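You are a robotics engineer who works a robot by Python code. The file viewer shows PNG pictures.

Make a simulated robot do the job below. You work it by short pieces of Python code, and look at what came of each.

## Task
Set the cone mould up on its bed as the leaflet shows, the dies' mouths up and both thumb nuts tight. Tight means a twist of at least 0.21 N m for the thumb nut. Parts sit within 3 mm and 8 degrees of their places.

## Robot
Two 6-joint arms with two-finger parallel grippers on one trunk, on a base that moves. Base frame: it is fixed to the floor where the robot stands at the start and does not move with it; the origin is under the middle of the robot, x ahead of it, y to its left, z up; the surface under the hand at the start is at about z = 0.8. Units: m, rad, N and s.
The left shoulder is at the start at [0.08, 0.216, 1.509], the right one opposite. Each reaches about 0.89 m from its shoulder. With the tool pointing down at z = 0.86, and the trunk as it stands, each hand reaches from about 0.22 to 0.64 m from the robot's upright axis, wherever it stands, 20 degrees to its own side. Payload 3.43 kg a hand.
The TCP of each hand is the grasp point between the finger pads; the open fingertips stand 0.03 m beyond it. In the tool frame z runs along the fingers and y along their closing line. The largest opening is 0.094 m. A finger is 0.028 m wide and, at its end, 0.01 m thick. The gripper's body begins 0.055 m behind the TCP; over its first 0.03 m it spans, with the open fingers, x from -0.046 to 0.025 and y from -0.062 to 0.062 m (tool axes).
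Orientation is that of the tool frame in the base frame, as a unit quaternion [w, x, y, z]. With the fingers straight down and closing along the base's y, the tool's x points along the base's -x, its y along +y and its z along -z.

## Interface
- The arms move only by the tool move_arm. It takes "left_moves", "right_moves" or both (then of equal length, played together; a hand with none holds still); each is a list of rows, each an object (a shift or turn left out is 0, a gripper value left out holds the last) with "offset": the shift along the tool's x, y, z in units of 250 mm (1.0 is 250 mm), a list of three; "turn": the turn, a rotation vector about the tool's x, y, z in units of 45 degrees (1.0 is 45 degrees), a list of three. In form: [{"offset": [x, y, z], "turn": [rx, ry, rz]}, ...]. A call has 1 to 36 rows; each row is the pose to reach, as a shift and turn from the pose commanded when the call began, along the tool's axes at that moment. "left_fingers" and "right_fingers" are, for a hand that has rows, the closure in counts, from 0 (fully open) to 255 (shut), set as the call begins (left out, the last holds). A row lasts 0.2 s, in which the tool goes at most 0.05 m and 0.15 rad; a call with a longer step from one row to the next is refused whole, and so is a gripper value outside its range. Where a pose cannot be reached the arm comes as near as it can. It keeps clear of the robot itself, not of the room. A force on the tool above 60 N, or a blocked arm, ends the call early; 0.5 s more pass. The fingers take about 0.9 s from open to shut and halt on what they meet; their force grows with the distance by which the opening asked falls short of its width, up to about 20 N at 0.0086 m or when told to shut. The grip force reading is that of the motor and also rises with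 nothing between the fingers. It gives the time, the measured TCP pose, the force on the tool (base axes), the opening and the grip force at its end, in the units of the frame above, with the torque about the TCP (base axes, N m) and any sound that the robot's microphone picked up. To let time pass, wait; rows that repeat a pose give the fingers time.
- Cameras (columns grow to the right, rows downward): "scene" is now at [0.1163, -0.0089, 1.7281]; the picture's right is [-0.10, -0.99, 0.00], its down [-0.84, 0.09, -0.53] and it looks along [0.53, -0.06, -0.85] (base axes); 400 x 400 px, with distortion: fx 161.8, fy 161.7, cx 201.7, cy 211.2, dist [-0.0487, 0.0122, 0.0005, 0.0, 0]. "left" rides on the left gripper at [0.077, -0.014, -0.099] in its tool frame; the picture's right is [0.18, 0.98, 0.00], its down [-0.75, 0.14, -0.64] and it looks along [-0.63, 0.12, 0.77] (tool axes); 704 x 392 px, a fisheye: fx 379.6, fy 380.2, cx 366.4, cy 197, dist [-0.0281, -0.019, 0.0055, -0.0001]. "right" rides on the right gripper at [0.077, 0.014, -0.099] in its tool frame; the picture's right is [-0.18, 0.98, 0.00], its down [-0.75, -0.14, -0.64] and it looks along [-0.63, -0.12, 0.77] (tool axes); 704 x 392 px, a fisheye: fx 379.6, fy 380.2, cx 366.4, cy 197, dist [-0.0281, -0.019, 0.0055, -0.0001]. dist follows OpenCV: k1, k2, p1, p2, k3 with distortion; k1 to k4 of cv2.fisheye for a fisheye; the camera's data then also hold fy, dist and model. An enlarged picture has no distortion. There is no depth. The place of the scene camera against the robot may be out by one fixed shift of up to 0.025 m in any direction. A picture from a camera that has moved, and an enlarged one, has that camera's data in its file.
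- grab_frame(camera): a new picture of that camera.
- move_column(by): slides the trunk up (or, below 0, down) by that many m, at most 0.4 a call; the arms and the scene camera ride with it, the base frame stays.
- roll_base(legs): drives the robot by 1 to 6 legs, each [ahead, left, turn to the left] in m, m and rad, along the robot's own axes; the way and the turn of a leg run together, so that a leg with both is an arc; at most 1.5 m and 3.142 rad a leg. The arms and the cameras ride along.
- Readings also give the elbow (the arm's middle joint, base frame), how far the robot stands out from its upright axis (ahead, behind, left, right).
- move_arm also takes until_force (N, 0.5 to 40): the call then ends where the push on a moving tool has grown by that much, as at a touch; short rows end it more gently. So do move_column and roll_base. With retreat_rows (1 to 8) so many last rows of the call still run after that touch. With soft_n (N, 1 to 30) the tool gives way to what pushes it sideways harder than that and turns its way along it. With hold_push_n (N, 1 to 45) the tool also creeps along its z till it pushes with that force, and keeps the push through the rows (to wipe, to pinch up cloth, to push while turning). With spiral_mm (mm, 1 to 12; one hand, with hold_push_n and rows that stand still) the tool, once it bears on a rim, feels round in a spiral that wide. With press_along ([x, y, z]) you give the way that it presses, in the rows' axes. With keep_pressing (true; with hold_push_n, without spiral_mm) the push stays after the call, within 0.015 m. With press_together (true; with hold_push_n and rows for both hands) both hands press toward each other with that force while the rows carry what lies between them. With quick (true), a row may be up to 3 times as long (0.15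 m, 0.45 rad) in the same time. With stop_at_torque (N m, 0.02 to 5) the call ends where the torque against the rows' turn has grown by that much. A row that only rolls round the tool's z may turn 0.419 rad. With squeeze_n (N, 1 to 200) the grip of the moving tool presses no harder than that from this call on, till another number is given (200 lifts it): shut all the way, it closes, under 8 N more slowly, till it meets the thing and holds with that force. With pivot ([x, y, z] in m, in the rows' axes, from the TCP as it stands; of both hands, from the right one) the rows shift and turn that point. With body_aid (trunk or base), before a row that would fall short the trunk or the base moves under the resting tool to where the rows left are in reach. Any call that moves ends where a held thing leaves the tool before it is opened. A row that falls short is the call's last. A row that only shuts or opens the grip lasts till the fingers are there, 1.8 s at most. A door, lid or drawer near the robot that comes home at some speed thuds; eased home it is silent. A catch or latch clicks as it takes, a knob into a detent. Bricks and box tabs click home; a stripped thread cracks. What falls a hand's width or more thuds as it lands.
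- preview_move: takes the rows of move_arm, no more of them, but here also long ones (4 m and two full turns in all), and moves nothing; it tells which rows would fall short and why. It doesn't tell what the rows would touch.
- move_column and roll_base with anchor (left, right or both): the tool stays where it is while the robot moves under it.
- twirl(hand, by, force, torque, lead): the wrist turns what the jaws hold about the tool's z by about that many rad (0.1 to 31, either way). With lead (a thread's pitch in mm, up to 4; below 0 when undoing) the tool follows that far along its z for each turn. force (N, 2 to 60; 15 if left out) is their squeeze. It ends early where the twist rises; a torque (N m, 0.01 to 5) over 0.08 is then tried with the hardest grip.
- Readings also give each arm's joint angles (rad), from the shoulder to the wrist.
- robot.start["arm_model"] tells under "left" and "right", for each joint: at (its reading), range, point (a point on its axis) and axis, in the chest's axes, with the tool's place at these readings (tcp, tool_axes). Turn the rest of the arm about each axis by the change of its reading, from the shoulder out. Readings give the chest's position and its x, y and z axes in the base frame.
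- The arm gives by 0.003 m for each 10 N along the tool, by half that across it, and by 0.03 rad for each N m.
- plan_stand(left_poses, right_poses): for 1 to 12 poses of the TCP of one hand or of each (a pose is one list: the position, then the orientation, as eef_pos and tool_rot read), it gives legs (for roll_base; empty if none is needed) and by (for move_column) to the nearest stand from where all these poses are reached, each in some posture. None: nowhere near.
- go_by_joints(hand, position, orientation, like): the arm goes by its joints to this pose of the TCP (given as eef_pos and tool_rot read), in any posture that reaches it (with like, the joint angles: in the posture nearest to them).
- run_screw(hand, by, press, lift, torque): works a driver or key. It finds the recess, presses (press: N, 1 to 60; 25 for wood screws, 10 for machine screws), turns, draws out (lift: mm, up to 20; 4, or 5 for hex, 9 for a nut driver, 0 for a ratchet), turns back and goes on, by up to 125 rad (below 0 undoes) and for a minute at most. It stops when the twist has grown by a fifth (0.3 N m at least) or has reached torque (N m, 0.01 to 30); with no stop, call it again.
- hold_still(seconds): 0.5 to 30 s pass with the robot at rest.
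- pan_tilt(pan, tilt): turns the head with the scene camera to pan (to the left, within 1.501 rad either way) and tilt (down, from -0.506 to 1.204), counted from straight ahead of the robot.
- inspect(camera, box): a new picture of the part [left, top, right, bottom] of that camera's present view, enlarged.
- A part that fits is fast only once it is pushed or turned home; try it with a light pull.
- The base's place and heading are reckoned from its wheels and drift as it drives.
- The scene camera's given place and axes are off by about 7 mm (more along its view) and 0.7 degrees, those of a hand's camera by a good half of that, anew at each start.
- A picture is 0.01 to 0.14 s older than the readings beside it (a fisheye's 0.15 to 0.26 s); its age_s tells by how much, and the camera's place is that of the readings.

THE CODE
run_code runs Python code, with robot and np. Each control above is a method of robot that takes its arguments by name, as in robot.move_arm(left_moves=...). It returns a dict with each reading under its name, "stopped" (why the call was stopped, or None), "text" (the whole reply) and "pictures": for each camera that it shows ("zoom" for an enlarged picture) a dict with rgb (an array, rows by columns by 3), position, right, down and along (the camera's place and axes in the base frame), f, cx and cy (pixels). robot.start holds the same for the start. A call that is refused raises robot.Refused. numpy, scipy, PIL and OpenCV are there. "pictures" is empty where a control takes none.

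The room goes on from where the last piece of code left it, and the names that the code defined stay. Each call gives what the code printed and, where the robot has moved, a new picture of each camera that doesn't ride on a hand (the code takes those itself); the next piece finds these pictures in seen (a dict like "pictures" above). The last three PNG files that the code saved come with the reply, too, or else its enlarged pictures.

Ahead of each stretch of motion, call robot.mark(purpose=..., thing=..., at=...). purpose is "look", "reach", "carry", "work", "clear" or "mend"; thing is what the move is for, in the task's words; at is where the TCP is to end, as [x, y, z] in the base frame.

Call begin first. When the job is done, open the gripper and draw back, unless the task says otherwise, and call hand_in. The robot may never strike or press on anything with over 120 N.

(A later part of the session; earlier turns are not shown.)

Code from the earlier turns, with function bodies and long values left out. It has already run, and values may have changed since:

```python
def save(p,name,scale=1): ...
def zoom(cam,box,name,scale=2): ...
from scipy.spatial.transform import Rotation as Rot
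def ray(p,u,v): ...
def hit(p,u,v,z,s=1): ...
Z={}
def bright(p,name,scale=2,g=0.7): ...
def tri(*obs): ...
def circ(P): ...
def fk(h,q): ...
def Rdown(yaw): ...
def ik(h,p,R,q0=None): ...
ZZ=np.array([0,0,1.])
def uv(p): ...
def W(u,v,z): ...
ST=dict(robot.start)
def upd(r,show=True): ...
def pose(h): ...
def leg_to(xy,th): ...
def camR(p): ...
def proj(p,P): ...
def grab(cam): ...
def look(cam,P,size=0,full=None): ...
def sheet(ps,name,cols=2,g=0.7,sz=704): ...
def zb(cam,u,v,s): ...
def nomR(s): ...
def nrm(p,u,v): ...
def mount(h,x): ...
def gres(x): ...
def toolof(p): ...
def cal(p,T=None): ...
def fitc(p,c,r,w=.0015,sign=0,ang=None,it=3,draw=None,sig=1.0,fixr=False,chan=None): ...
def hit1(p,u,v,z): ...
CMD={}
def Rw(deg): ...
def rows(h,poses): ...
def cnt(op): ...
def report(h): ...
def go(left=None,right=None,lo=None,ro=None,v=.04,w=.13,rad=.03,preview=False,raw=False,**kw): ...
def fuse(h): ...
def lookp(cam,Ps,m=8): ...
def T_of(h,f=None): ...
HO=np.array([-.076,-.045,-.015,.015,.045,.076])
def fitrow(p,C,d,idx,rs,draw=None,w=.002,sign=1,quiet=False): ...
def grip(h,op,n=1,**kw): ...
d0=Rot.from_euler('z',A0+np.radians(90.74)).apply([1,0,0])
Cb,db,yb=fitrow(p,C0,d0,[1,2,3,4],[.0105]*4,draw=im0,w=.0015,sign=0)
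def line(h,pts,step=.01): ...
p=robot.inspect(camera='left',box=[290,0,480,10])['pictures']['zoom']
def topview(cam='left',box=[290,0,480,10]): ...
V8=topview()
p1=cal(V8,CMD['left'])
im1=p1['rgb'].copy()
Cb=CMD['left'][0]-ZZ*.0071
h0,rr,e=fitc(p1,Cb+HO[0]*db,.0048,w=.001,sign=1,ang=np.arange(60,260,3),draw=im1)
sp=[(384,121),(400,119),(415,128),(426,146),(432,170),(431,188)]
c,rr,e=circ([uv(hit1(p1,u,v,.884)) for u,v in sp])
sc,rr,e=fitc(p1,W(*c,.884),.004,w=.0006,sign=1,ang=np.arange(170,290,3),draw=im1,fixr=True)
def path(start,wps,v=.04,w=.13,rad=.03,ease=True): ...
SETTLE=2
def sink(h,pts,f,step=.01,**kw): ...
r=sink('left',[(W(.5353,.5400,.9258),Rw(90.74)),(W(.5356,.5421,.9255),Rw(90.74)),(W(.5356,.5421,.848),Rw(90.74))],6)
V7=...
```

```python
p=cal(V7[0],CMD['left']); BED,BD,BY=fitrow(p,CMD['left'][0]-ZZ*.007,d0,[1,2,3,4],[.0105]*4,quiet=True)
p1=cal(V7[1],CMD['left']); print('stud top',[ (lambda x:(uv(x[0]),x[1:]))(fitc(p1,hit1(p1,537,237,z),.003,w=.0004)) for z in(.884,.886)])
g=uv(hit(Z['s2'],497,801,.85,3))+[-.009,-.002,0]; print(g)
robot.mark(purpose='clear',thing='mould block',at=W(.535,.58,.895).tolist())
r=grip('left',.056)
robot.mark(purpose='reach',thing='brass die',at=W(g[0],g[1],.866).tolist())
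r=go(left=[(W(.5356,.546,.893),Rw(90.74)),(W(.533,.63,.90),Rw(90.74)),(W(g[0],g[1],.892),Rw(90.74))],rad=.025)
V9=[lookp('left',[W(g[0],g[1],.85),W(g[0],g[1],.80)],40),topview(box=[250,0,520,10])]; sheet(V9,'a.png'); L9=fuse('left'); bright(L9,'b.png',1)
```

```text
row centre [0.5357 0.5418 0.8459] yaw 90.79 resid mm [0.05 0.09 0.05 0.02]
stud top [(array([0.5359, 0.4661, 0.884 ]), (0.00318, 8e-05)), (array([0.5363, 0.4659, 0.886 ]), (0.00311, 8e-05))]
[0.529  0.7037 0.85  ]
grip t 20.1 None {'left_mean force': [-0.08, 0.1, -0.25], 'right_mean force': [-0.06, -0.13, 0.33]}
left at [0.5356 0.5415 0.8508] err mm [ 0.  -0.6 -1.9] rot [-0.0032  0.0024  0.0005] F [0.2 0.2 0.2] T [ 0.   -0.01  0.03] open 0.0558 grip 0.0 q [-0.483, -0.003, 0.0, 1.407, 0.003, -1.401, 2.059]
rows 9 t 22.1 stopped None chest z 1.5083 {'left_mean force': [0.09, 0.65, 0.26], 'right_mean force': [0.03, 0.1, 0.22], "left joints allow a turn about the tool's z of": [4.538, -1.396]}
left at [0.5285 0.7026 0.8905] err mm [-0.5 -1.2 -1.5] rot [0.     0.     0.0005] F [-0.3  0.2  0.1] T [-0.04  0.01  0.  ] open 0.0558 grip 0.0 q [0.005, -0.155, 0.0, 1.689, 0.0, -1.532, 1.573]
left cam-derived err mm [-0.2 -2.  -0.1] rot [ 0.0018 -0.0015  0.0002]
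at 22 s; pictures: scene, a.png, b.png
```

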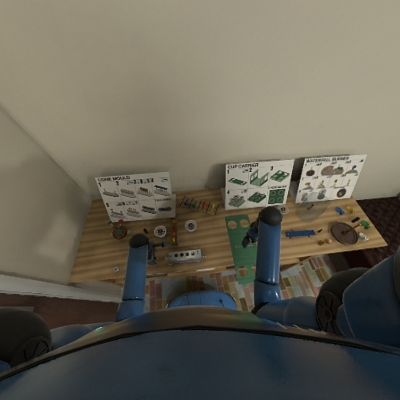

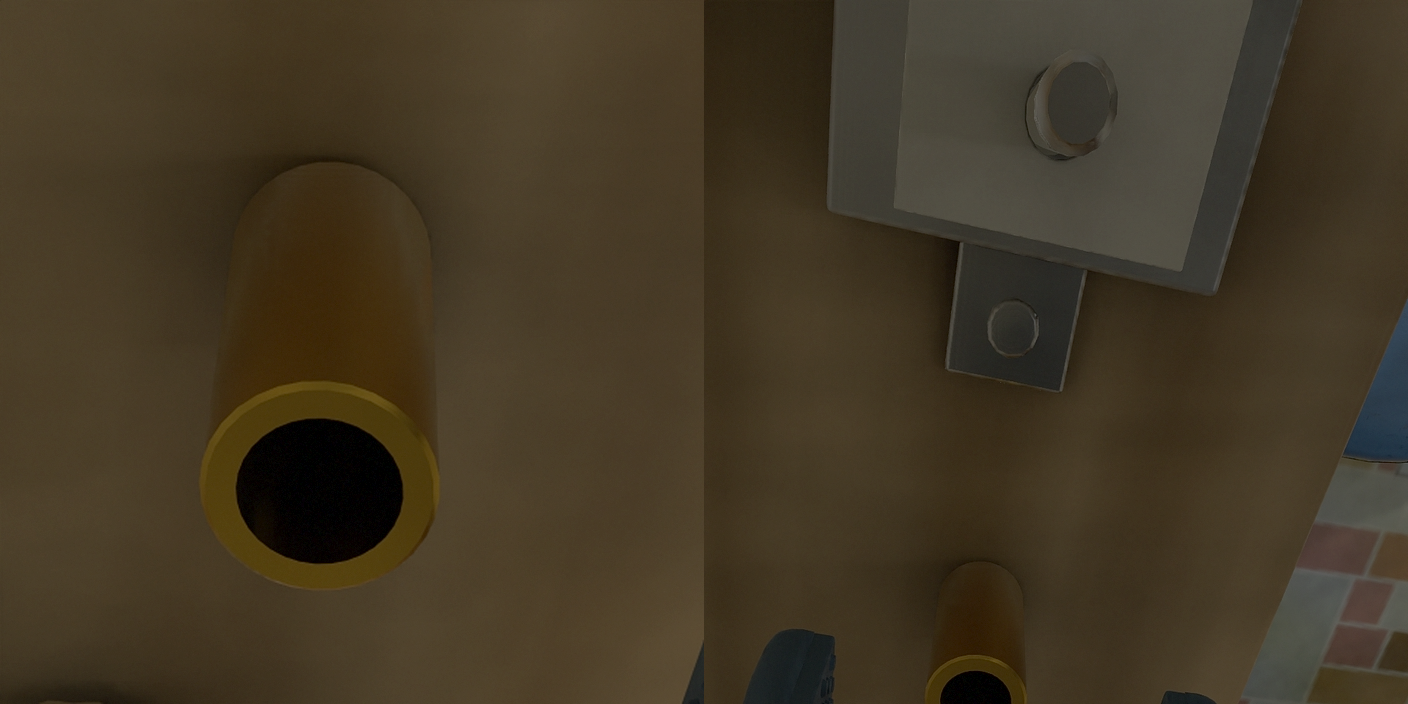

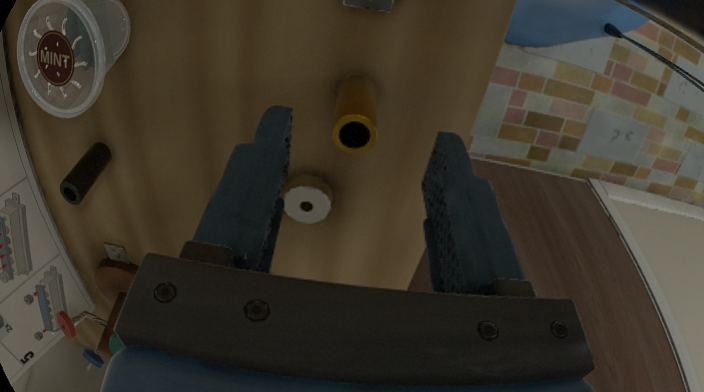

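```python
def pr(n,x): print(n,uv(x[0]),x[1:]); return x
def scaled(p,x,rtrue): return p['position']+(x[0]-p['position'])*rtrue/x[1]
p=cal(V9[0],CMD['left']); im=p['rgb'].copy()
a=pr('bore',fitc(p,hit1(p,319,490,.85),.007,w=.001,sign=1,draw=im))
o=pr('outer',fitc(p,a[0],.01,w=.0005,sign=-1,ang=np.arange(-10,190,3),draw=im,chan=[1,1,-2]))
print('scaled by bore 7',uv(scaled(p,a,.007)))
for z in (.80,.802,.804): pr('base',fitc(p,hit1(p,330,258,z),.01,w=.001,sign=-1,ang=np.arange(190,350,3),draw=im,chan=[2,0,-2]))
p1=cal(V9[1],CMD['left']); im1=p1['rgb'].copy()
pr('stud L',fitc(p1,hit1(p1,375,103,.886),.0031,w=.0004,draw=im1))
print('bed',uv(hit1(p1,124,210,.8135)),uv(hit1(p1,512,294,.8135)),'block',uv(hit1(p1,190,207,.8459)),uv(hit1(p1,478,271,.8459)))
q=cal(lookp('left',[W(.708,.772,.85),W(.708,.772,.8)],25),CMD['left']); im2=q['rgb'].copy()
f=cal(L9,CMD['left']); k1=pr('blk',fitc(q,hit1(f,71,193,.85),.006,w=.0015,sign=1,draw=im2))
q3=cal(lookp('left',[W(.547,.7765,.815)],40),CMD['left']); im3=q3['rgb'].copy()
n1=pr('nut',fitc(q3,hit1(f,306,206,.816),.0036,w=.0015,sign=1,draw=im3))
sheet([im,im1,im2,im3],'a.png')
```

```text
bore [0.5316 0.7061 0.85  ] (0.00692, 1e-05)
outer [0.5317 0.7057 0.85  ] (0.00993, 4e-05)
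scaled by bore 7 [0.5315 0.7071 0.8484]
base [0.5312 0.7082 0.8   ] (0.01021, 2e-05)
base [0.5313 0.7073 0.802 ] (0.01011, 2e-05)
base [0.5315 0.7064 0.804 ] (0.01, 2e-05)
stud L [0.5361 0.6186 0.886 ] (0.00295, 4e-05)
bed [0.5699 0.6375 0.8135] [0.5008 0.6364 0.8135] block [0.556  0.6326 0.8459] [0.5142 0.632  0.8459]
blk [0.7066 0.773  0.85  ] (0.00571, 2e-05)
nut [0.5496 0.7822 0.816 ] (0.00442, 1e-05)
at 22 s; pictures: a.png
```

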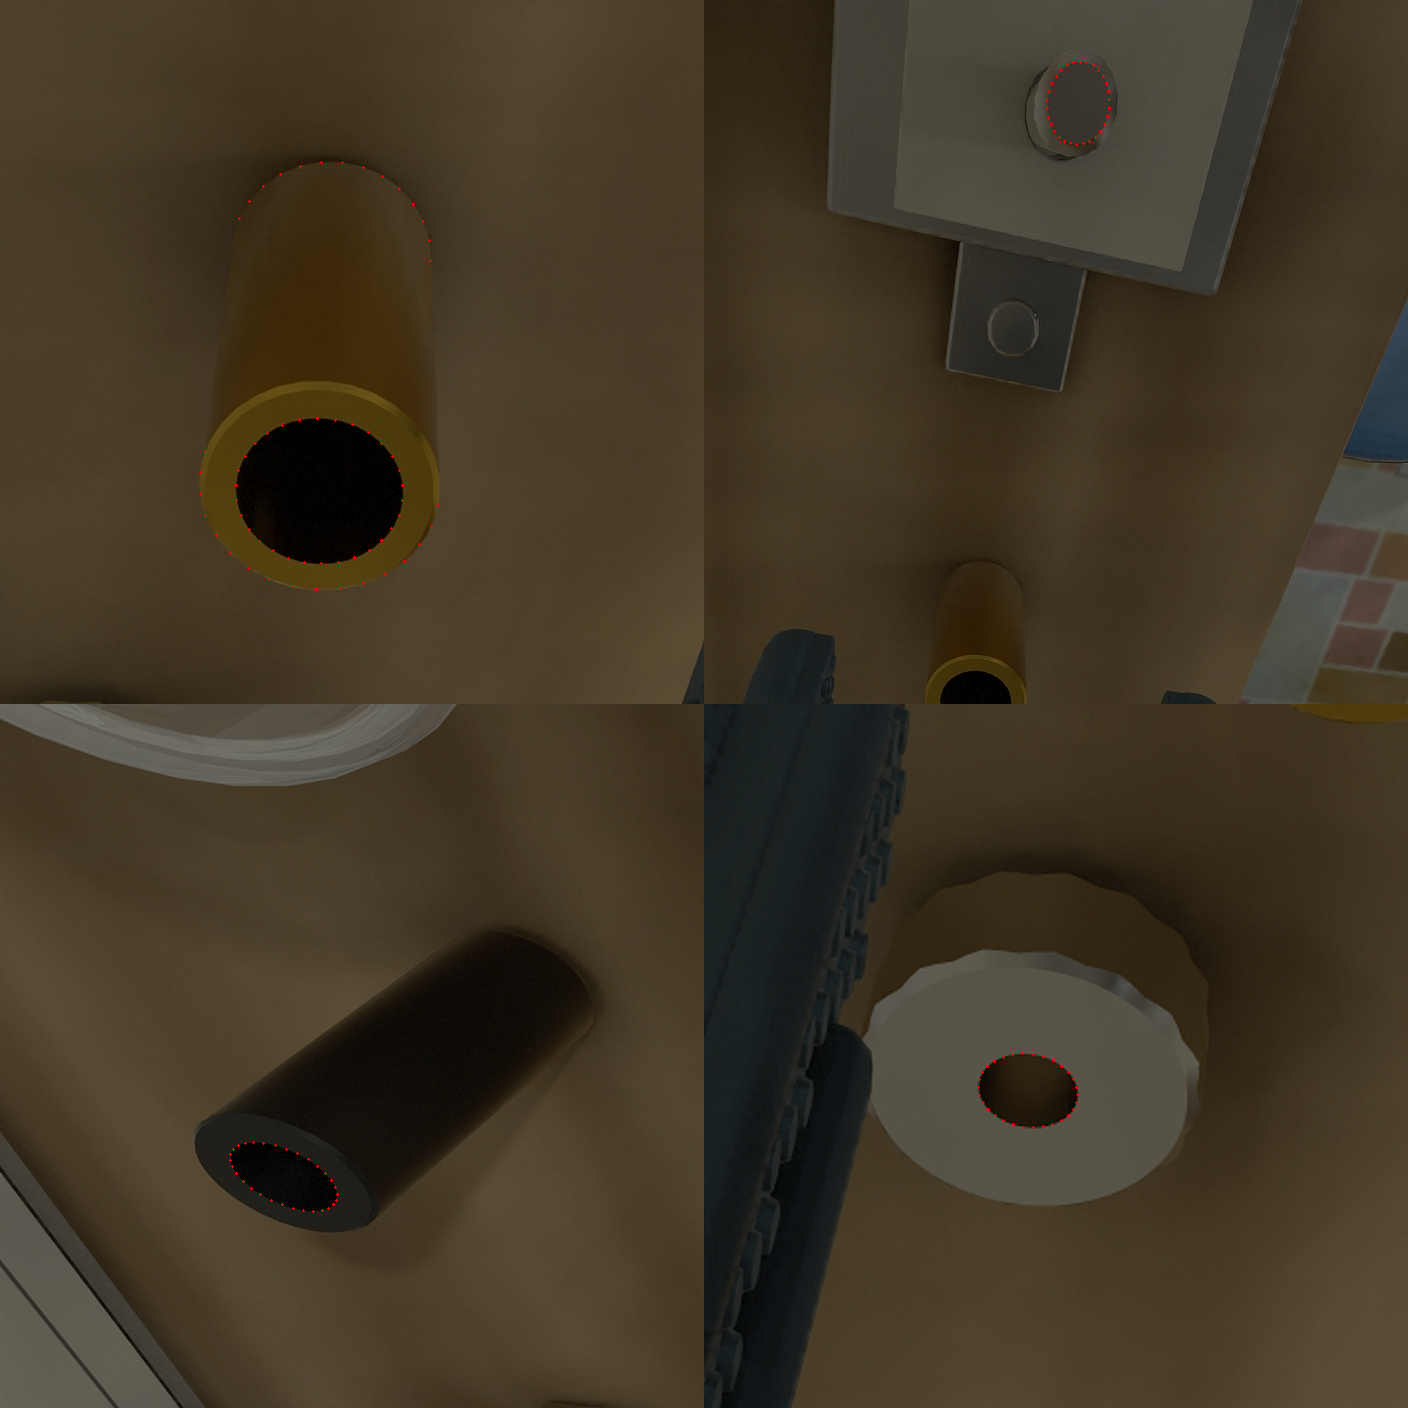

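```python
SETTLE=0
r=go(left=[(W(.5315,.7065,.866),Rw(90.74))],v=.03)
r=grip('left',0)
def held(h,dz,rb,name=None):
    P,R=CMD[h]; q=cal(lookp(h,[P-ZZ*dz,P-ZZ*(dz+.055)],42),CMD[h]); im=q['rgb'].copy()
    a=fitc(q,P-ZZ*dz,rb,w=.002,sign=1,draw=im,it=4); print('bore',uv(a[0]-P)*1e3,a[1:],'scaled',uv(scaled(q,a,rb)-P)*1e3); return q,im,a
q,im,a=held('left',.0165,.00695)
bb=fitc(q,a[0]-ZZ*.0455,.01,w=.001,sign=-1,ang=np.arange(190,350,3),draw=im,chan=[2,0,-2]); print('base',uv(bb[0]-CMD['left'][0])*1e3,bb[1:])
sheet([im],'a.png',cols=1)
```

```text
rows 2 t 23.0 stopped None chest z 1.5083 {"left joints allow a turn about the tool's z of": [4.538, -1.396]}
left at [0.5307 0.7067 0.8651] err mm [-0.8  0.2 -0.9] rot [0.0012 0.0016 0.0005] F [ 0.3 -0.5 -0.1] T [-0.01 -0.   -0.01] open 0.0558 grip 0.1 q [0.016, -0.133, 0.0, 1.583, 0.0, -1.45, 1.562]
grip t 23.9 None {'left_mean force': [-0.04, 0.08, 0.43], 'right_mean force': [-0.05, 0.2, 0.23]}
left at [0.531  0.7054 0.8649] err mm [-0.5 -1.1 -1.1] rot [ 0.0016 -0.0012 -0.0023] F [0.4 0.3 0.9] T [0.02 0.01 0.02] open 0.0193 grip 19.8 q [0.016, -0.134, 0.0, 1.587, 0.0, -1.45, 1.562]
bore [  0.1336  -0.6522 -16.5   ] (0.00691, 2e-05) scaled [  0.0545  -0.184  -17.172 ]
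base [ -0.1908  -0.6726 -62.    ] (0.01, 2e-05)
at 24 s; pictures: scene, a.png
```

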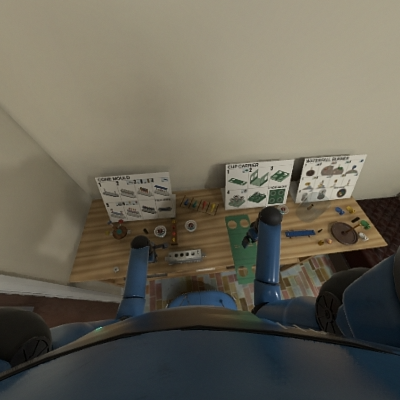

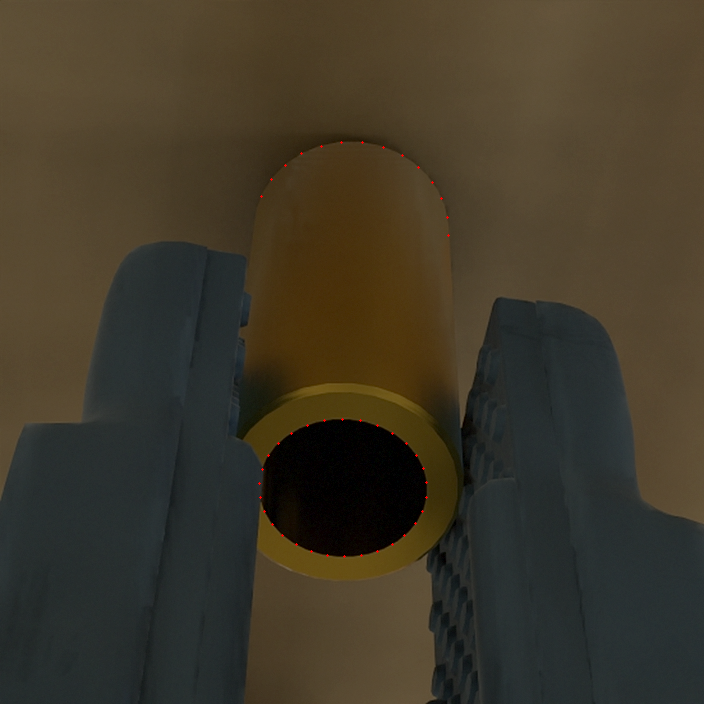

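```python
SETTLE=2; RY=Rw(90.74)
t=uv(BED+HO[4]*BD)
robot.mark(purpose='carry',thing='brass die',at=W(t[0],t[1],.878).tolist())
r=go(left=[(W(.5315,.7065,.90),RY),(W(.533,.67,.965),RY),(W(t[0],t[1]+.004,.965),RY),(W(t[0],t[1]+.0005,.94),RY),(W(t[0],t[1]+.0005,.914),RY)],v=.035,rad=.015)
def die_hover(h,tgt,idx,rb,dz=.0165,zb=None,chan=None,basesign=0):
    q,im,a=held(h,dz,rb); P=CMD[h][0]; yaw=np.degrees(np.arctan2(*uv(-CMD[h][1][:,0])[1::-1]))
    arc=yaw+np.arange(100,260,3)
    bb=fitc(q,a[0]-ZZ*.0455,.01,w=.0008,sign=basesign,ang=arc,draw=im,chan=chan); print('base',uv(bb[0]-P)*1e3,bb[1:])
    p=cal(lookp(h,[BED+HO[i]*BD for i in idx+[tgt]],32),CMD[h]); im1=p['rgb'].copy()
    if len(idx)>1: C,d,y=fitrow(p,BED,BD,idx,[.0105]*len(idx),draw=im1,w=.002)
    else: C,d=BED,BD
    hh=fitc(q,C+HO[tgt]*d,.01045,w=.0008,sign=1,ang=yaw+np.arange(115,245,3),draw=im,fixr=True); pr('hole arc',hh)
    print('target',uv(C+HO[tgt]*d),'shift mm',uv(C+HO[tgt]*d-bb[0])*1e3,'by arc',uv(hh[0]-bb[0])*1e3)
    return im,im1,bb,hh,C,d
im,im1,bb,hh,C,d=die_hover('left',4,[1,2,3],.00695,chan=[2,0,-2],basesign=-1)
sheet([im,im1],'a.png')
```

```text
rows 11 t 26.2 stopped None chest z 1.5083 {'left_mean force': [-0.08, 0.24, -1.19], 'right_mean force': [-0.27, -0.37, -0.25], "left joints allow a turn about the tool's z of": [4.887, -1.047]}
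left at [0.5357 0.5868 0.9138] err mm [ 0.7 -0.5 -0.2] rot [ 0.0016 -0.0012 -0.0023] F [-0.6 -0.1 -0.3] T [-0.03 -0.01  0.02] open 0.0192 grip 20.2 q [-0.36, -0.089, 0.0, 1.696, -0.002, -1.607, 1.937]
bore [  0.0785  -0.6484 -16.5   ] (0.00692, 2e-05) scaled [  0.0191  -0.2977 -17.0032]
base [ -0.2358  -0.6727 -62.    ] (0.01001, 2e-05)
numpy/_core/fromnumeric.py:3860: RuntimeWarning: Mean of empty slice.
  return _methods._mean(a, axis=axis, dtype=dtype,
numpy/_core/_methods.py:144: RuntimeWarning: invalid value encountered in scalar divide
  ret = ret.dtype.type(ret / rcount)
   1 [0.5363 0.4968 0.8459] 0.0105 nan
   2 [0.5358 0.5258 0.8459] 0.01062 3e-05
   3 [0.5353 0.5559 0.8459] 0.01039 4e-05
row centre [0.5353 0.5415 0.8433] yaw 90.97 resid mm [0.17 0.34 0.17]
hole arc [0.5347 0.5867 0.8433] (0.01045, 8e-05)
target [0.5346 0.5865 0.8433] shift mm [-0.2514 -0.1387 -8.659 ] by arc [-0.061   0.0393 -8.659 ]
at 26 s; pictures: scene, a.png
```

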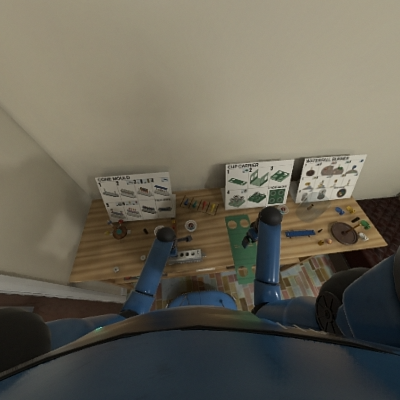

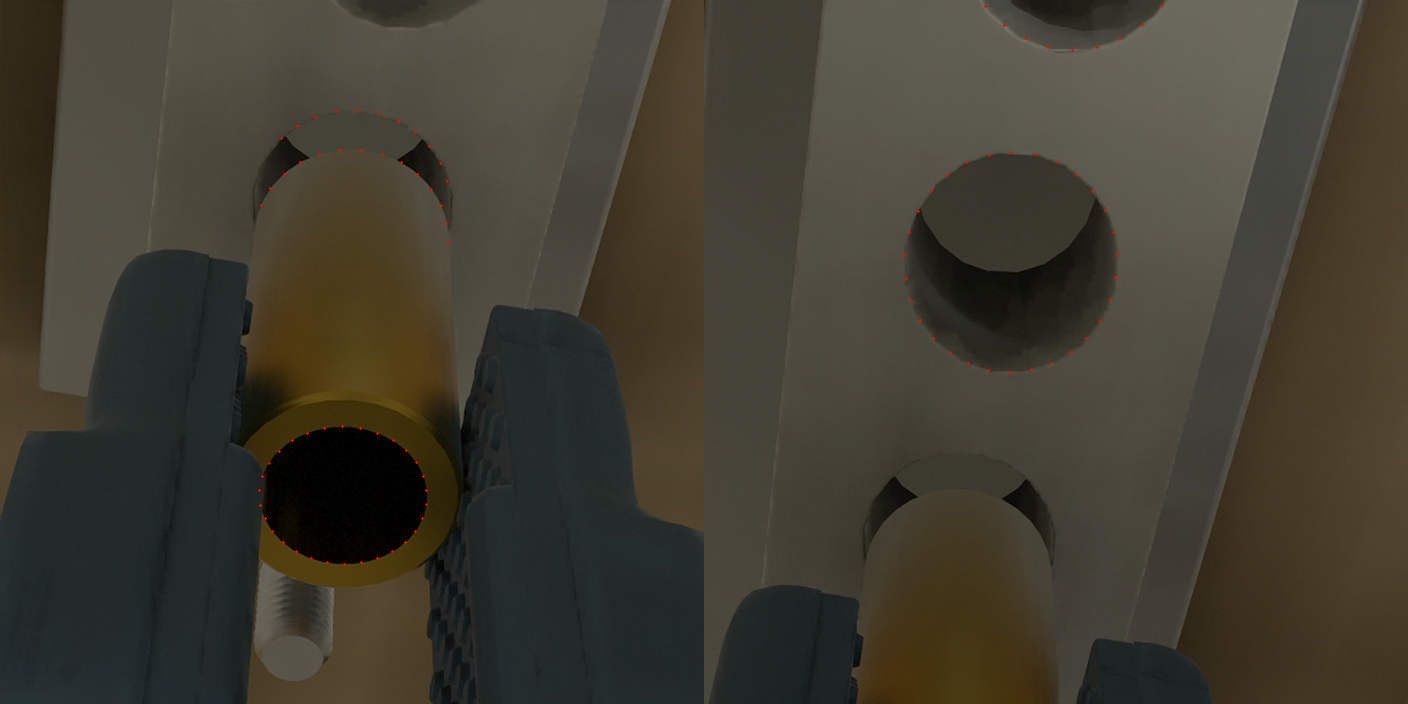

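```python
c=uv(CMD['left'][0])
r=sink('left',[(W(c[0],c[1]-.0005,.910),RY),(W(c[0],c[1]-.0005,.8755),RY)],4)
V10=[lookp('left',[CMD['left'][0]-ZZ*.02],60),lookp('right',[BED+HO[4]*BD],30)]; sheet(V10,'a.png')
```

```text
rows 5 t 28.6 stopped stopped in row 5 (left hand): the force on the tool changed by as much as was asked; the commanded pose now lies on the row's line, as far along as the tool got chest z 1.5083 {"left joints allow a turn about the tool's z of": [4.887, -1.047], 'stopped in row 5 (left hand)': "the force on the tool changed by as much as was asked; the commanded pose now lies on the row's line, as far along as the tool got"}
left at [0.5357 0.5861 0.8767] err mm [ 0.7 -0.7  1.2] rot [ 0.0016 -0.0012 -0.0023] F [-0.7  0.7  0.1] T [-0.   -0.02 -0.01] open 0.0192 grip 20.2 q [-0.363, -0.072, 0.0, 1.564, -0.002, -1.491, 1.941]
cmd now [0.535  0.5868 0.8769]
at 29 s; pictures: scene, a.png
```

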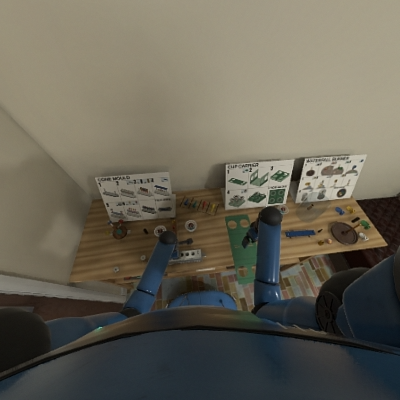

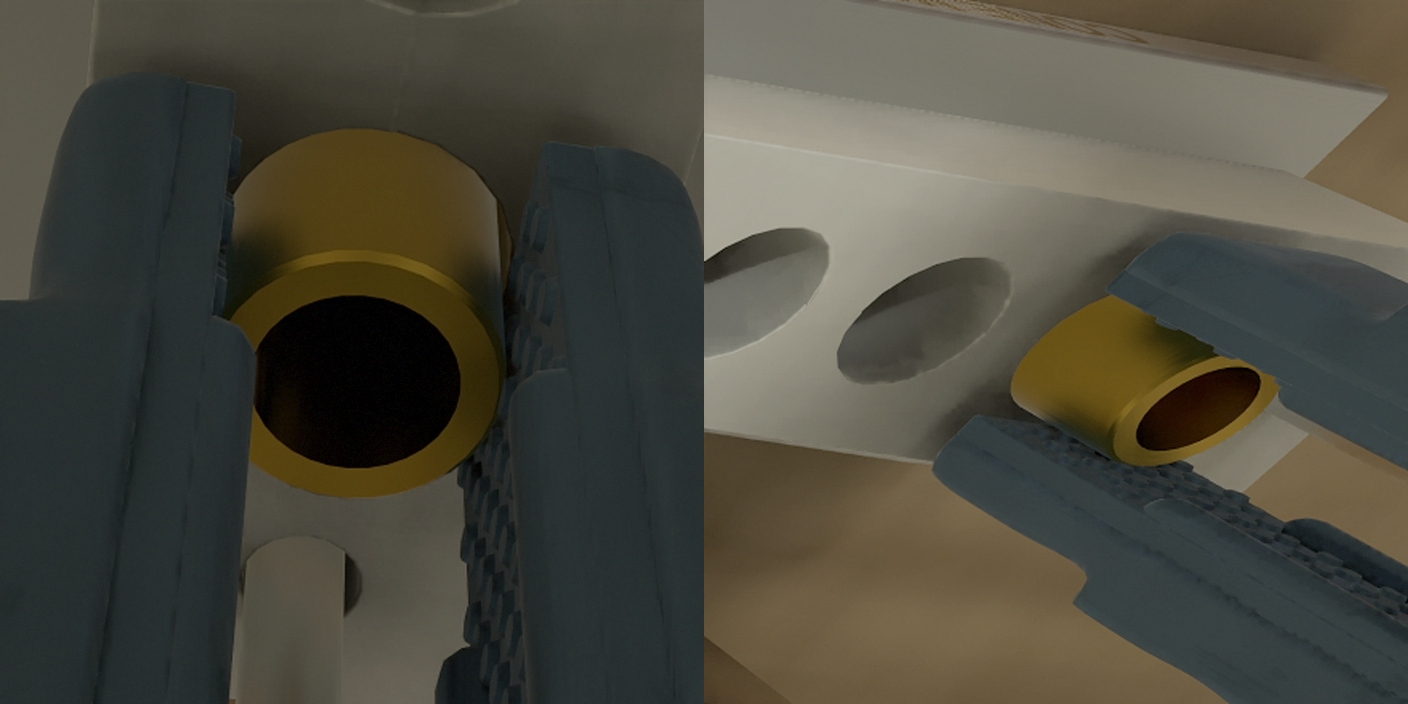

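```python
robot.mark(purpose='clear',thing='brass die',at=W(.535,.587,.93).tolist())
r=grip('left',.042)
robot.mark(purpose='reach',thing='black die',at=W(.707,.773,.866).tolist())
r=go(left=[(W(.535,.5868,.935),RY),(W(.69,.755,.925),RY),(W(.707,.773,.892),RY)],rad=.02)
def find_die(h,g,rb,chan=None,sign=0):
    p=cal(lookp(h,[g,g-ZZ*.05],40),CMD[h]); im=p['rgb'].copy(); yaw=np.degrees(np.arctan2(*uv(g-p['position'])[1::-1]))
    a=pr('bore',fitc(p,g,rb,w=.003,sign=1,draw=im,it=5))
    o=pr('outer',fitc(p,a[0],.01,w=.0007,sign=sign,ang=yaw+np.arange(-100,100,3),draw=im,chan=chan))
    bb=pr('base',fitc(p,a[0]-ZZ*.0455,.01,w=.0015,sign=sign,ang=yaw+np.arange(100,260,3),draw=im,chan=chan))
    print('scaled',uv(scaled(p,(a[0],o[1]),.00996)),'bore-scaled',uv(scaled(p,a,rb))); return im,a,o,bb
im,a,o,bb=find_die('left',W(.707,.773,.8495),.00573,sign=1); sheet([im],'a.png',cols=1)
```

```text
grip t 29.3 None {'left_mean force': [-0.1, -0.07, 0.37], 'right_mean force': [-0.16, 0.12, -0.05]}
left at [0.5359 0.5861 0.8764] err mm [ 0.9 -0.7 -0.5] rot [ 0.0016 -0.0012 -0.0023] F [ 0.  -0.7  1. ] T [-0.02  0.   -0.01] open 0.0422 grip 0.0 q [-0.363, -0.072, 0.0, 1.562, -0.002, -1.491, 1.941]
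rows 12 t 32.0 stopped None chest z 1.5083 {'left_mean force': [-0.13, -0.13, 0.0], 'right_mean force': [0.04, 0.08, 0.39], "left joints allow a turn about the tool's z of": [4.363, -1.571]}
left at [0.7075 0.7726 0.8927] err mm [ 0.5 -0.4  0.7] rot [ 0.0016 -0.0012 -0.0023] F [ 0.4 -0.1  0. ] T [-0.03 -0.02  0.  ] open 0.0422 grip 0.0 q [0.145, 0.396, 0.0, 1.004, 0.0, -1.398, 1.431]
bore [0.7077 0.7731 0.8495] (0.00572, 1e-05)
outer [0.7077 0.7727 0.8495] (0.00988, 1e-05)
base [0.7077 0.773  0.804 ] (0.01024, 0.00011)
scaled [0.7076 0.7737 0.8483] bore-scaled [0.7076 0.7732 0.8493]
at 32 s; pictures: scene, a.png
```

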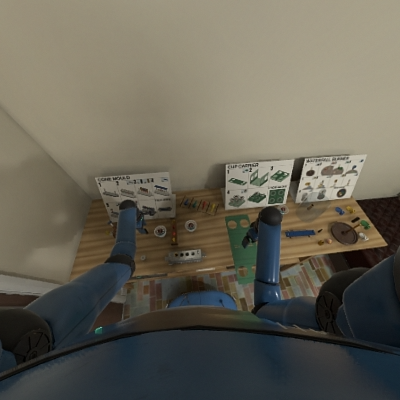

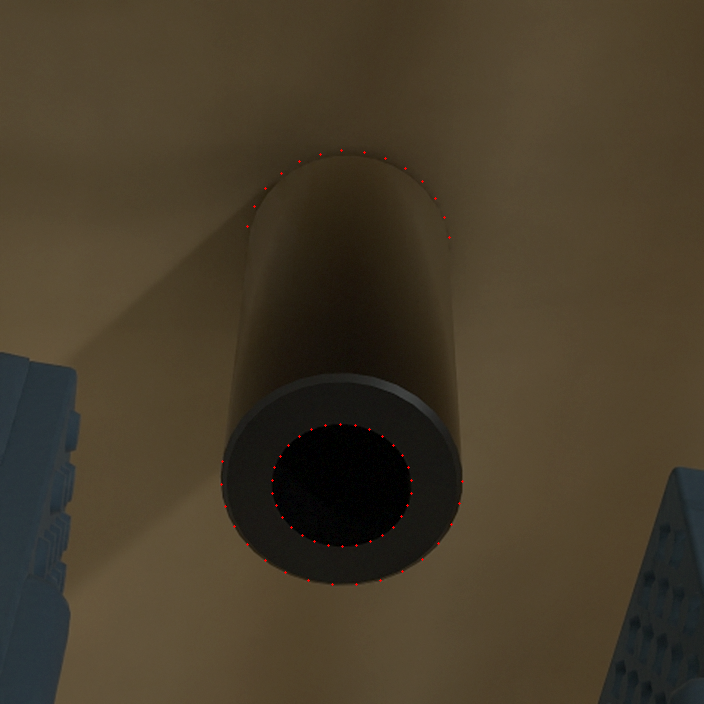

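```python
lf=zoom('scene',[125,170,165,205],'b.png',3)
SETTLE=0
r=go(left=[(W(.7077,.7734,.8655),RY)],v=.03)
r=grip('left',0)
q,im,a=held('left',.0162,.00573); off=uv(a[0]-CMD['left'][0])
assert .017<ST['left_opening']<.021
SETTLE=2; t=uv(BED+HO[3]*BD)-[off[0],off[1]+.0003,0]
robot.mark(purpose='carry',thing='black die',at=W(t[0],t[1],.877).tolist())
r=go(left=[(W(.7077,.7734,.90),RY),(W(.68,.735,.945),RY),(W(t[0]+.012,t[1]+.008,.945),RY),(W(t[0],t[1],.935),RY),(W(t[0],t[1],.913),RY)],v=.038,rad=.015)
def die_hover(h,tgt,idx,rb,dz=.0165,chan=None,basesign=0,z=None):
    q,im,a=held(h,dz,rb); P=CMD[h][0]; yaw=np.degrees(np.arctan2(*uv(-CMD[h][1][:,0])[1::-1]))
    bb=fitc(q,a[0]-ZZ*.0455,.01,w=.0008,sign=basesign,ang=yaw+np.arange(100,260,3),draw=im,chan=chan); print('base',uv(bb[0]-P)*1e3,bb[1:])
    cx=380 if h=='left' else 350
    p=cal(topview(h,[cx-135,0,cx+135,10]),CMD[h]); im1=p['rgb'].copy()
    if len(idx)>1: C,d,y=fitrow(p,BED,BD,idx,[.0105]*len(idx),draw=im1,w=.002)
    else: C,d=BED,BD
    hh=fitc(q,C+HO[tgt]*d,.01045,w=.0008,sign=1,ang=yaw+np.r_[np.arange(105,150,2),np.arange(210,255,2)],draw=im,fixr=True); pr('hole arc',hh)
    print('target',uv(C+HO[tgt]*d),'shift mm',uv(C+HO[tgt]*d-bb[0])*1e3,'by arc',uv(hh[0]-bb[0])*1e3)
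    return im,im1,bb,hh,C,d
im,im1,bb,hh,C,d=die_hover('left',3,[1,2],.00573,dz=.0162,basesign=1)
sheet([im,im1],'a.png')
```

```text
rows 2 t 32.8 stopped None chest z 1.5083 {"left joints allow a turn about the tool's z of": [4.363, -1.571]}
left at [0.7084 0.772  0.8651] err mm [ 0.7 -1.4 -0.4] rot [ 0.0028  0.0004 -0.0023] F [-0.5  0.9  0. ] T [ 0.02 -0.03 -0.02] open 0.0422 grip 0.1 q [0.145, 0.438, 0.0, 0.846, 0.0, -1.283, 1.431]
grip t 33.7 None {'left_mean force': [0.05, -0.21, -0.05], 'right_mean force': [0.19, 0.1, -0.02]}
left at [0.7086 0.772  0.8656] err mm [ 0.9 -1.4  0.1] rot [ 0.0028  0.0004 -0.0023] F [ 0.4  0.7 -0.3] T [-0.03 -0.02 -0.01] open 0.0192 grip 20.0 q [0.145, 0.436, 0.0, 0.85, 0.0, -1.285, 1.433]
bore [  0.1555   0.0361 -16.2   ] (0.00572, 1e-05) scaled [  0.1317   0.1787 -16.4024]
rows 14 t 36.6 stopped None chest z 1.5083 {'left_mean force': [-0.06, -0.64, -1.27], 'right_mean force': [0.21, 0.02, -0.21], "left joints allow a turn about the tool's z of": [4.887, -0.873]}
left at [0.5341 0.5557 0.9129] err mm [-1.2 -0.8 -0.1] rot [ 0.0016 -0.0012 -0.0023] F [ 0.2  0.6 -0.9] T [-0.01 -0.    0.  ] open 0.0192 grip 20.3 q [-0.45, -0.058, 0.0, 1.662, -0.002, -1.604, 2.028]
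bore [  0.1423   0.0227 -16.2   ] (0.00572, 2e-05) scaled [  0.1184   0.1653 -16.4024]
base [ -0.1178   1.4834 -61.7   ] (0.01082, 0.00021)
   1 [0.5373 0.4964 0.8459] 0.01038 4e-05
   2 [0.5368 0.5261 0.8459] 0.01035 5e-05
row centre [0.5365 0.5416 0.8442] yaw 90.79 resid mm [0. 0.]
hole arc [0.5363 0.5565 0.8442] (0.01045, 6e-05)
target [0.5363 0.5566 0.8442] shift mm [ 1.1289 -1.3571 -7.1118] by arc [ 1.072  -1.3977 -7.1118]
at 37 s; pictures: scene, b.png, a.png
```

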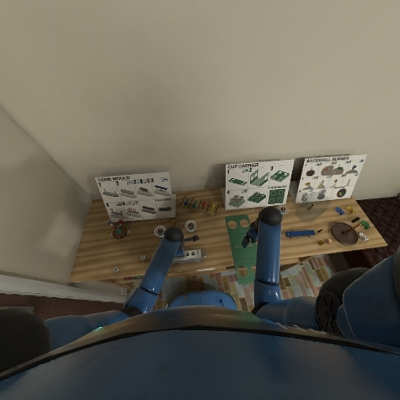

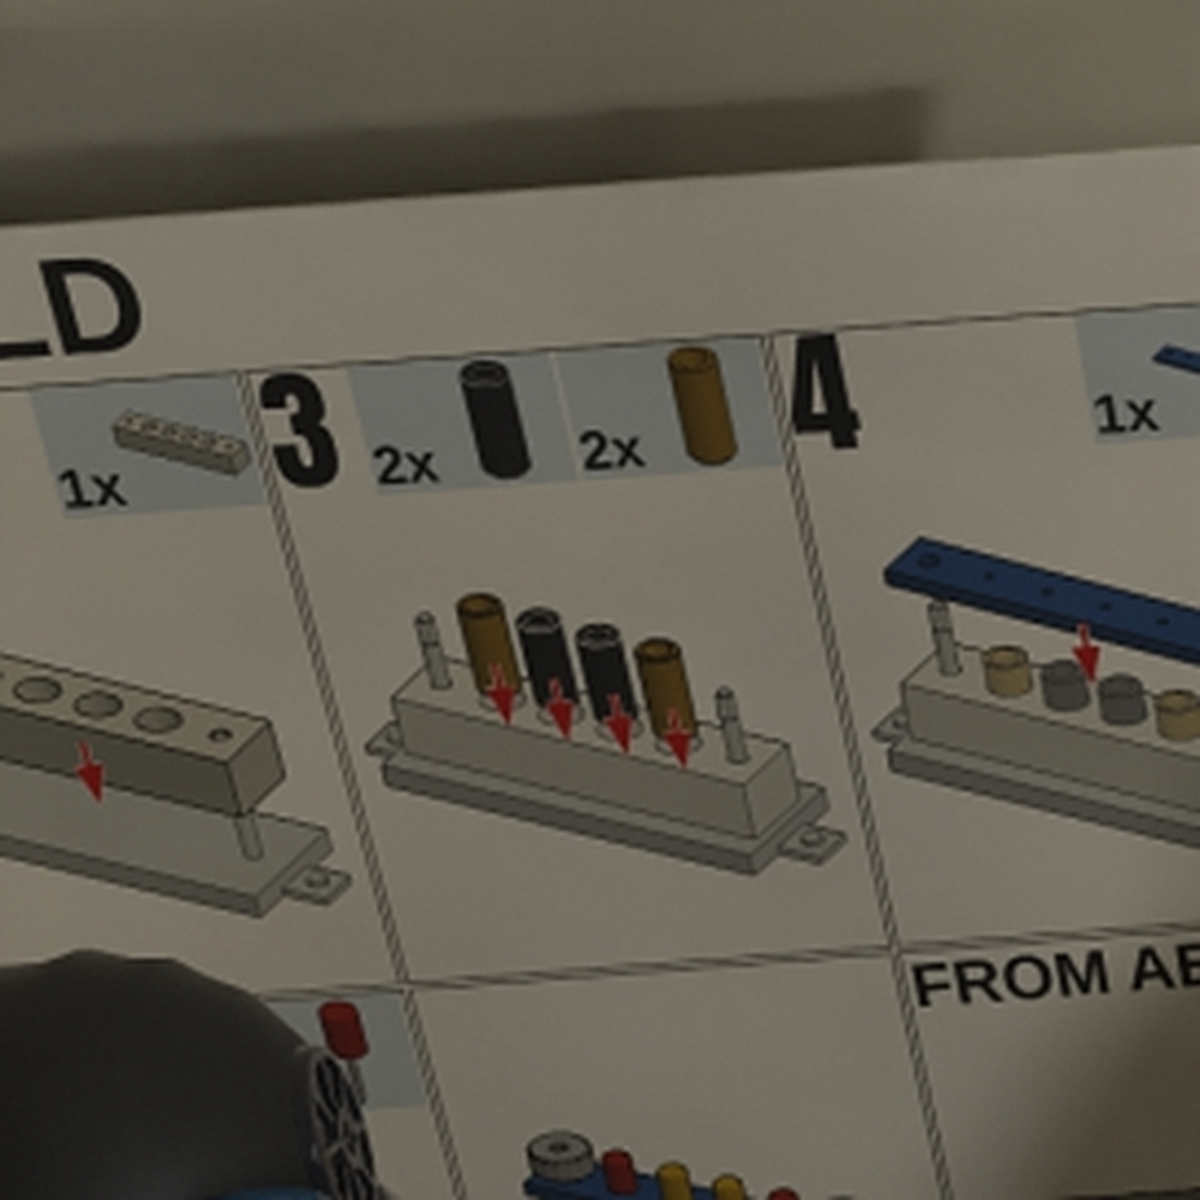

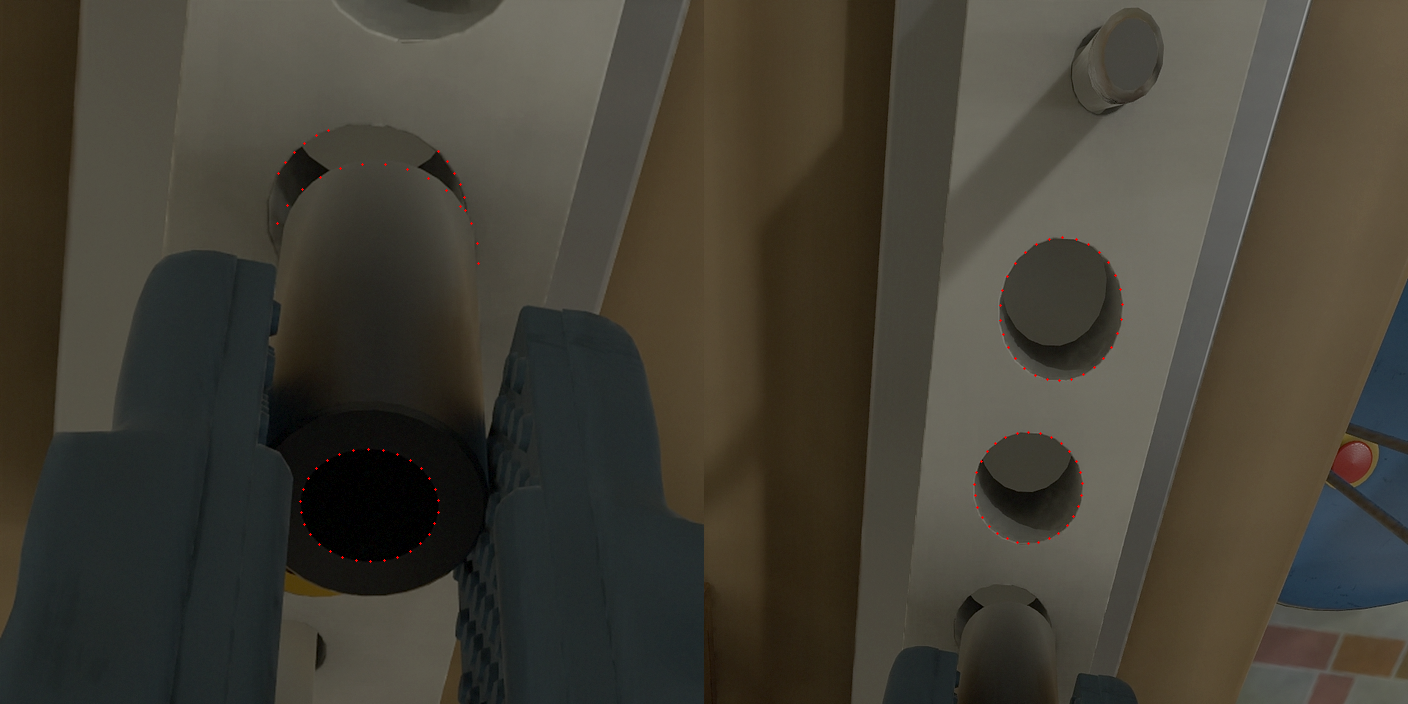

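```python
c=uv(CMD['left'][0])
r=sink('left',[(W(c[0]+.0010,c[1],.909),RY),(W(c[0]+.0010,c[1],.875),RY)],4)
V10=[lookp('left',[CMD['left'][0]-ZZ*.03],60),lookp('right',[BED+HO[3]*BD],30)]; sheet(V10,'a.png')
```

```text
rows 5 t 38.9 stopped stopped in row 5 (left hand): the force on the tool changed by as much as was asked; the commanded pose now lies on the row's line, as far along as the tool got chest z 1.5083 {"left joints allow a turn about the tool's z of": [4.887, -0.873], 'stopped in row 5 (left hand)': "the force on the tool changed by as much as was asked; the commanded pose now lies on the row's line, as far along as the tool got"}
left at [0.5363 0.5547 0.8781] err mm [ 0.  -1.8  3.1] rot [ 0.0028  0.0004 -0.0023] F [-0.4 -0.2 -1. ] T [ 0.04  0.03 -0.01] open 0.0192 grip 20.2 q [-0.447, -0.037, 0.0, 1.529, -0.002, -1.492, 2.025]
cmd now [0.5363 0.5565 0.8782]
at 39 s; pictures: scene, a.png
```

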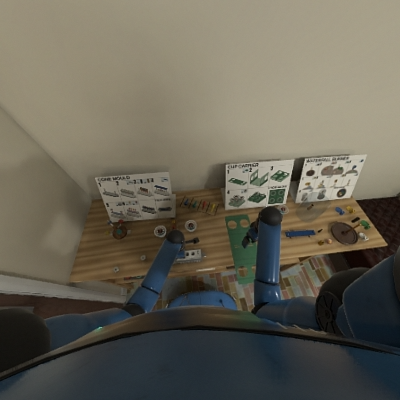

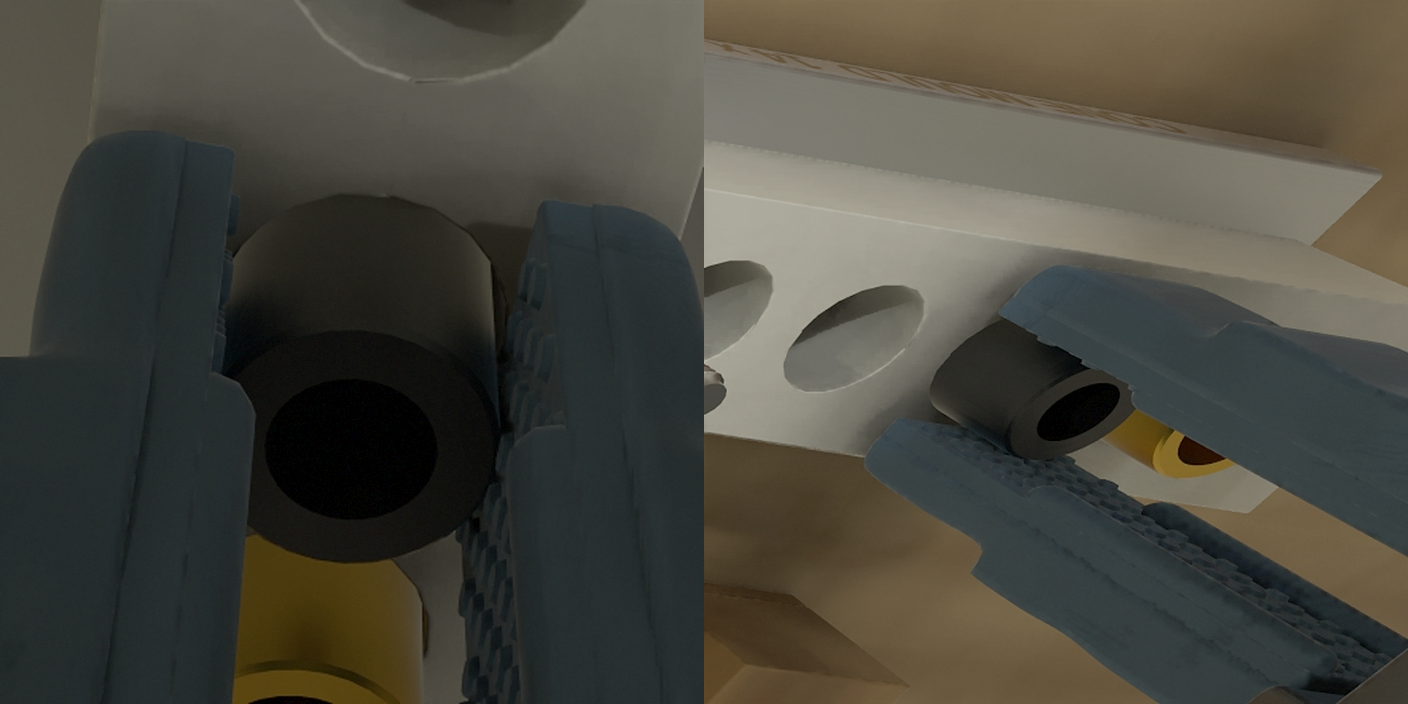

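```python
robot.mark(purpose='clear',thing='black die',at=W(.52,.78,1.02).tolist())
r=grip('left',.042)
SETTLE=0
r=go(left=[(W(.536,.5565,.935),RY),(W(.52,.78,1.02),Rw(0))],rad=.025)
print('leg',uv(hit(Z['l5'],703,645,0,2)),uv(hit(Z['l5'],706,690,0,2)),uv(hit(Z['l5'],357,570,.43,2)))
Z['s5']=zoom('scene',[275,175,385,275],'a.png',3)
g1=lookp('right',[W(.738,-.285,.8),W(.776,-.325,.85),W(.66,-.285,.8),W(.81,-.22,.95)],15); g2=lookp('right',[W(.5,.43,.81),W(.57,.43,.81),W(.535,.62,.88),W(.5,.63,.81)],10)
sheet([g1,g2],'b.png',g=.9)
```

```text
grip t 39.7 None {'left_mean force': [0.18, 0.16, -0.24], 'right_mean force': [0.09, -0.44, -0.11]}
left at [0.5365 0.5551 0.8782] err mm [ 0.2 -1.3  0. ] rot [ 0.0028  0.0004 -0.0023] F [-0.5  0.3 -0.5] T [ 0.   -0.04 -0.03] open 0.0426 grip 0.1 q [-0.449, -0.038, 0.0, 1.531, -0.002, -1.491, 2.026]
rows 16 t 43.2 stopped None chest z 1.5083 {"left joints allow a turn about the tool's z of": [2.618, -3.142]}
left at [0.5196 0.7782 1.0193] err mm [-0.4 -1.8 -0.7] rot [-0.0017 -0.0023 -0.003 ] F [ 0.6 -0.2  1. ] T [ 0.06 -0.01 -0.02] open 0.0426 grip 0.0 q [0.265, -0.133, 0.0, 2.073, 0.003, -1.937, -0.274]
leg [ 0.5128 -0.3484  0.    ] [ 0.5616 -0.348   0.    ] [ 0.5035 -0.3136  0.43  ]
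at 43 s; pictures: scene, a.png, b.png
```

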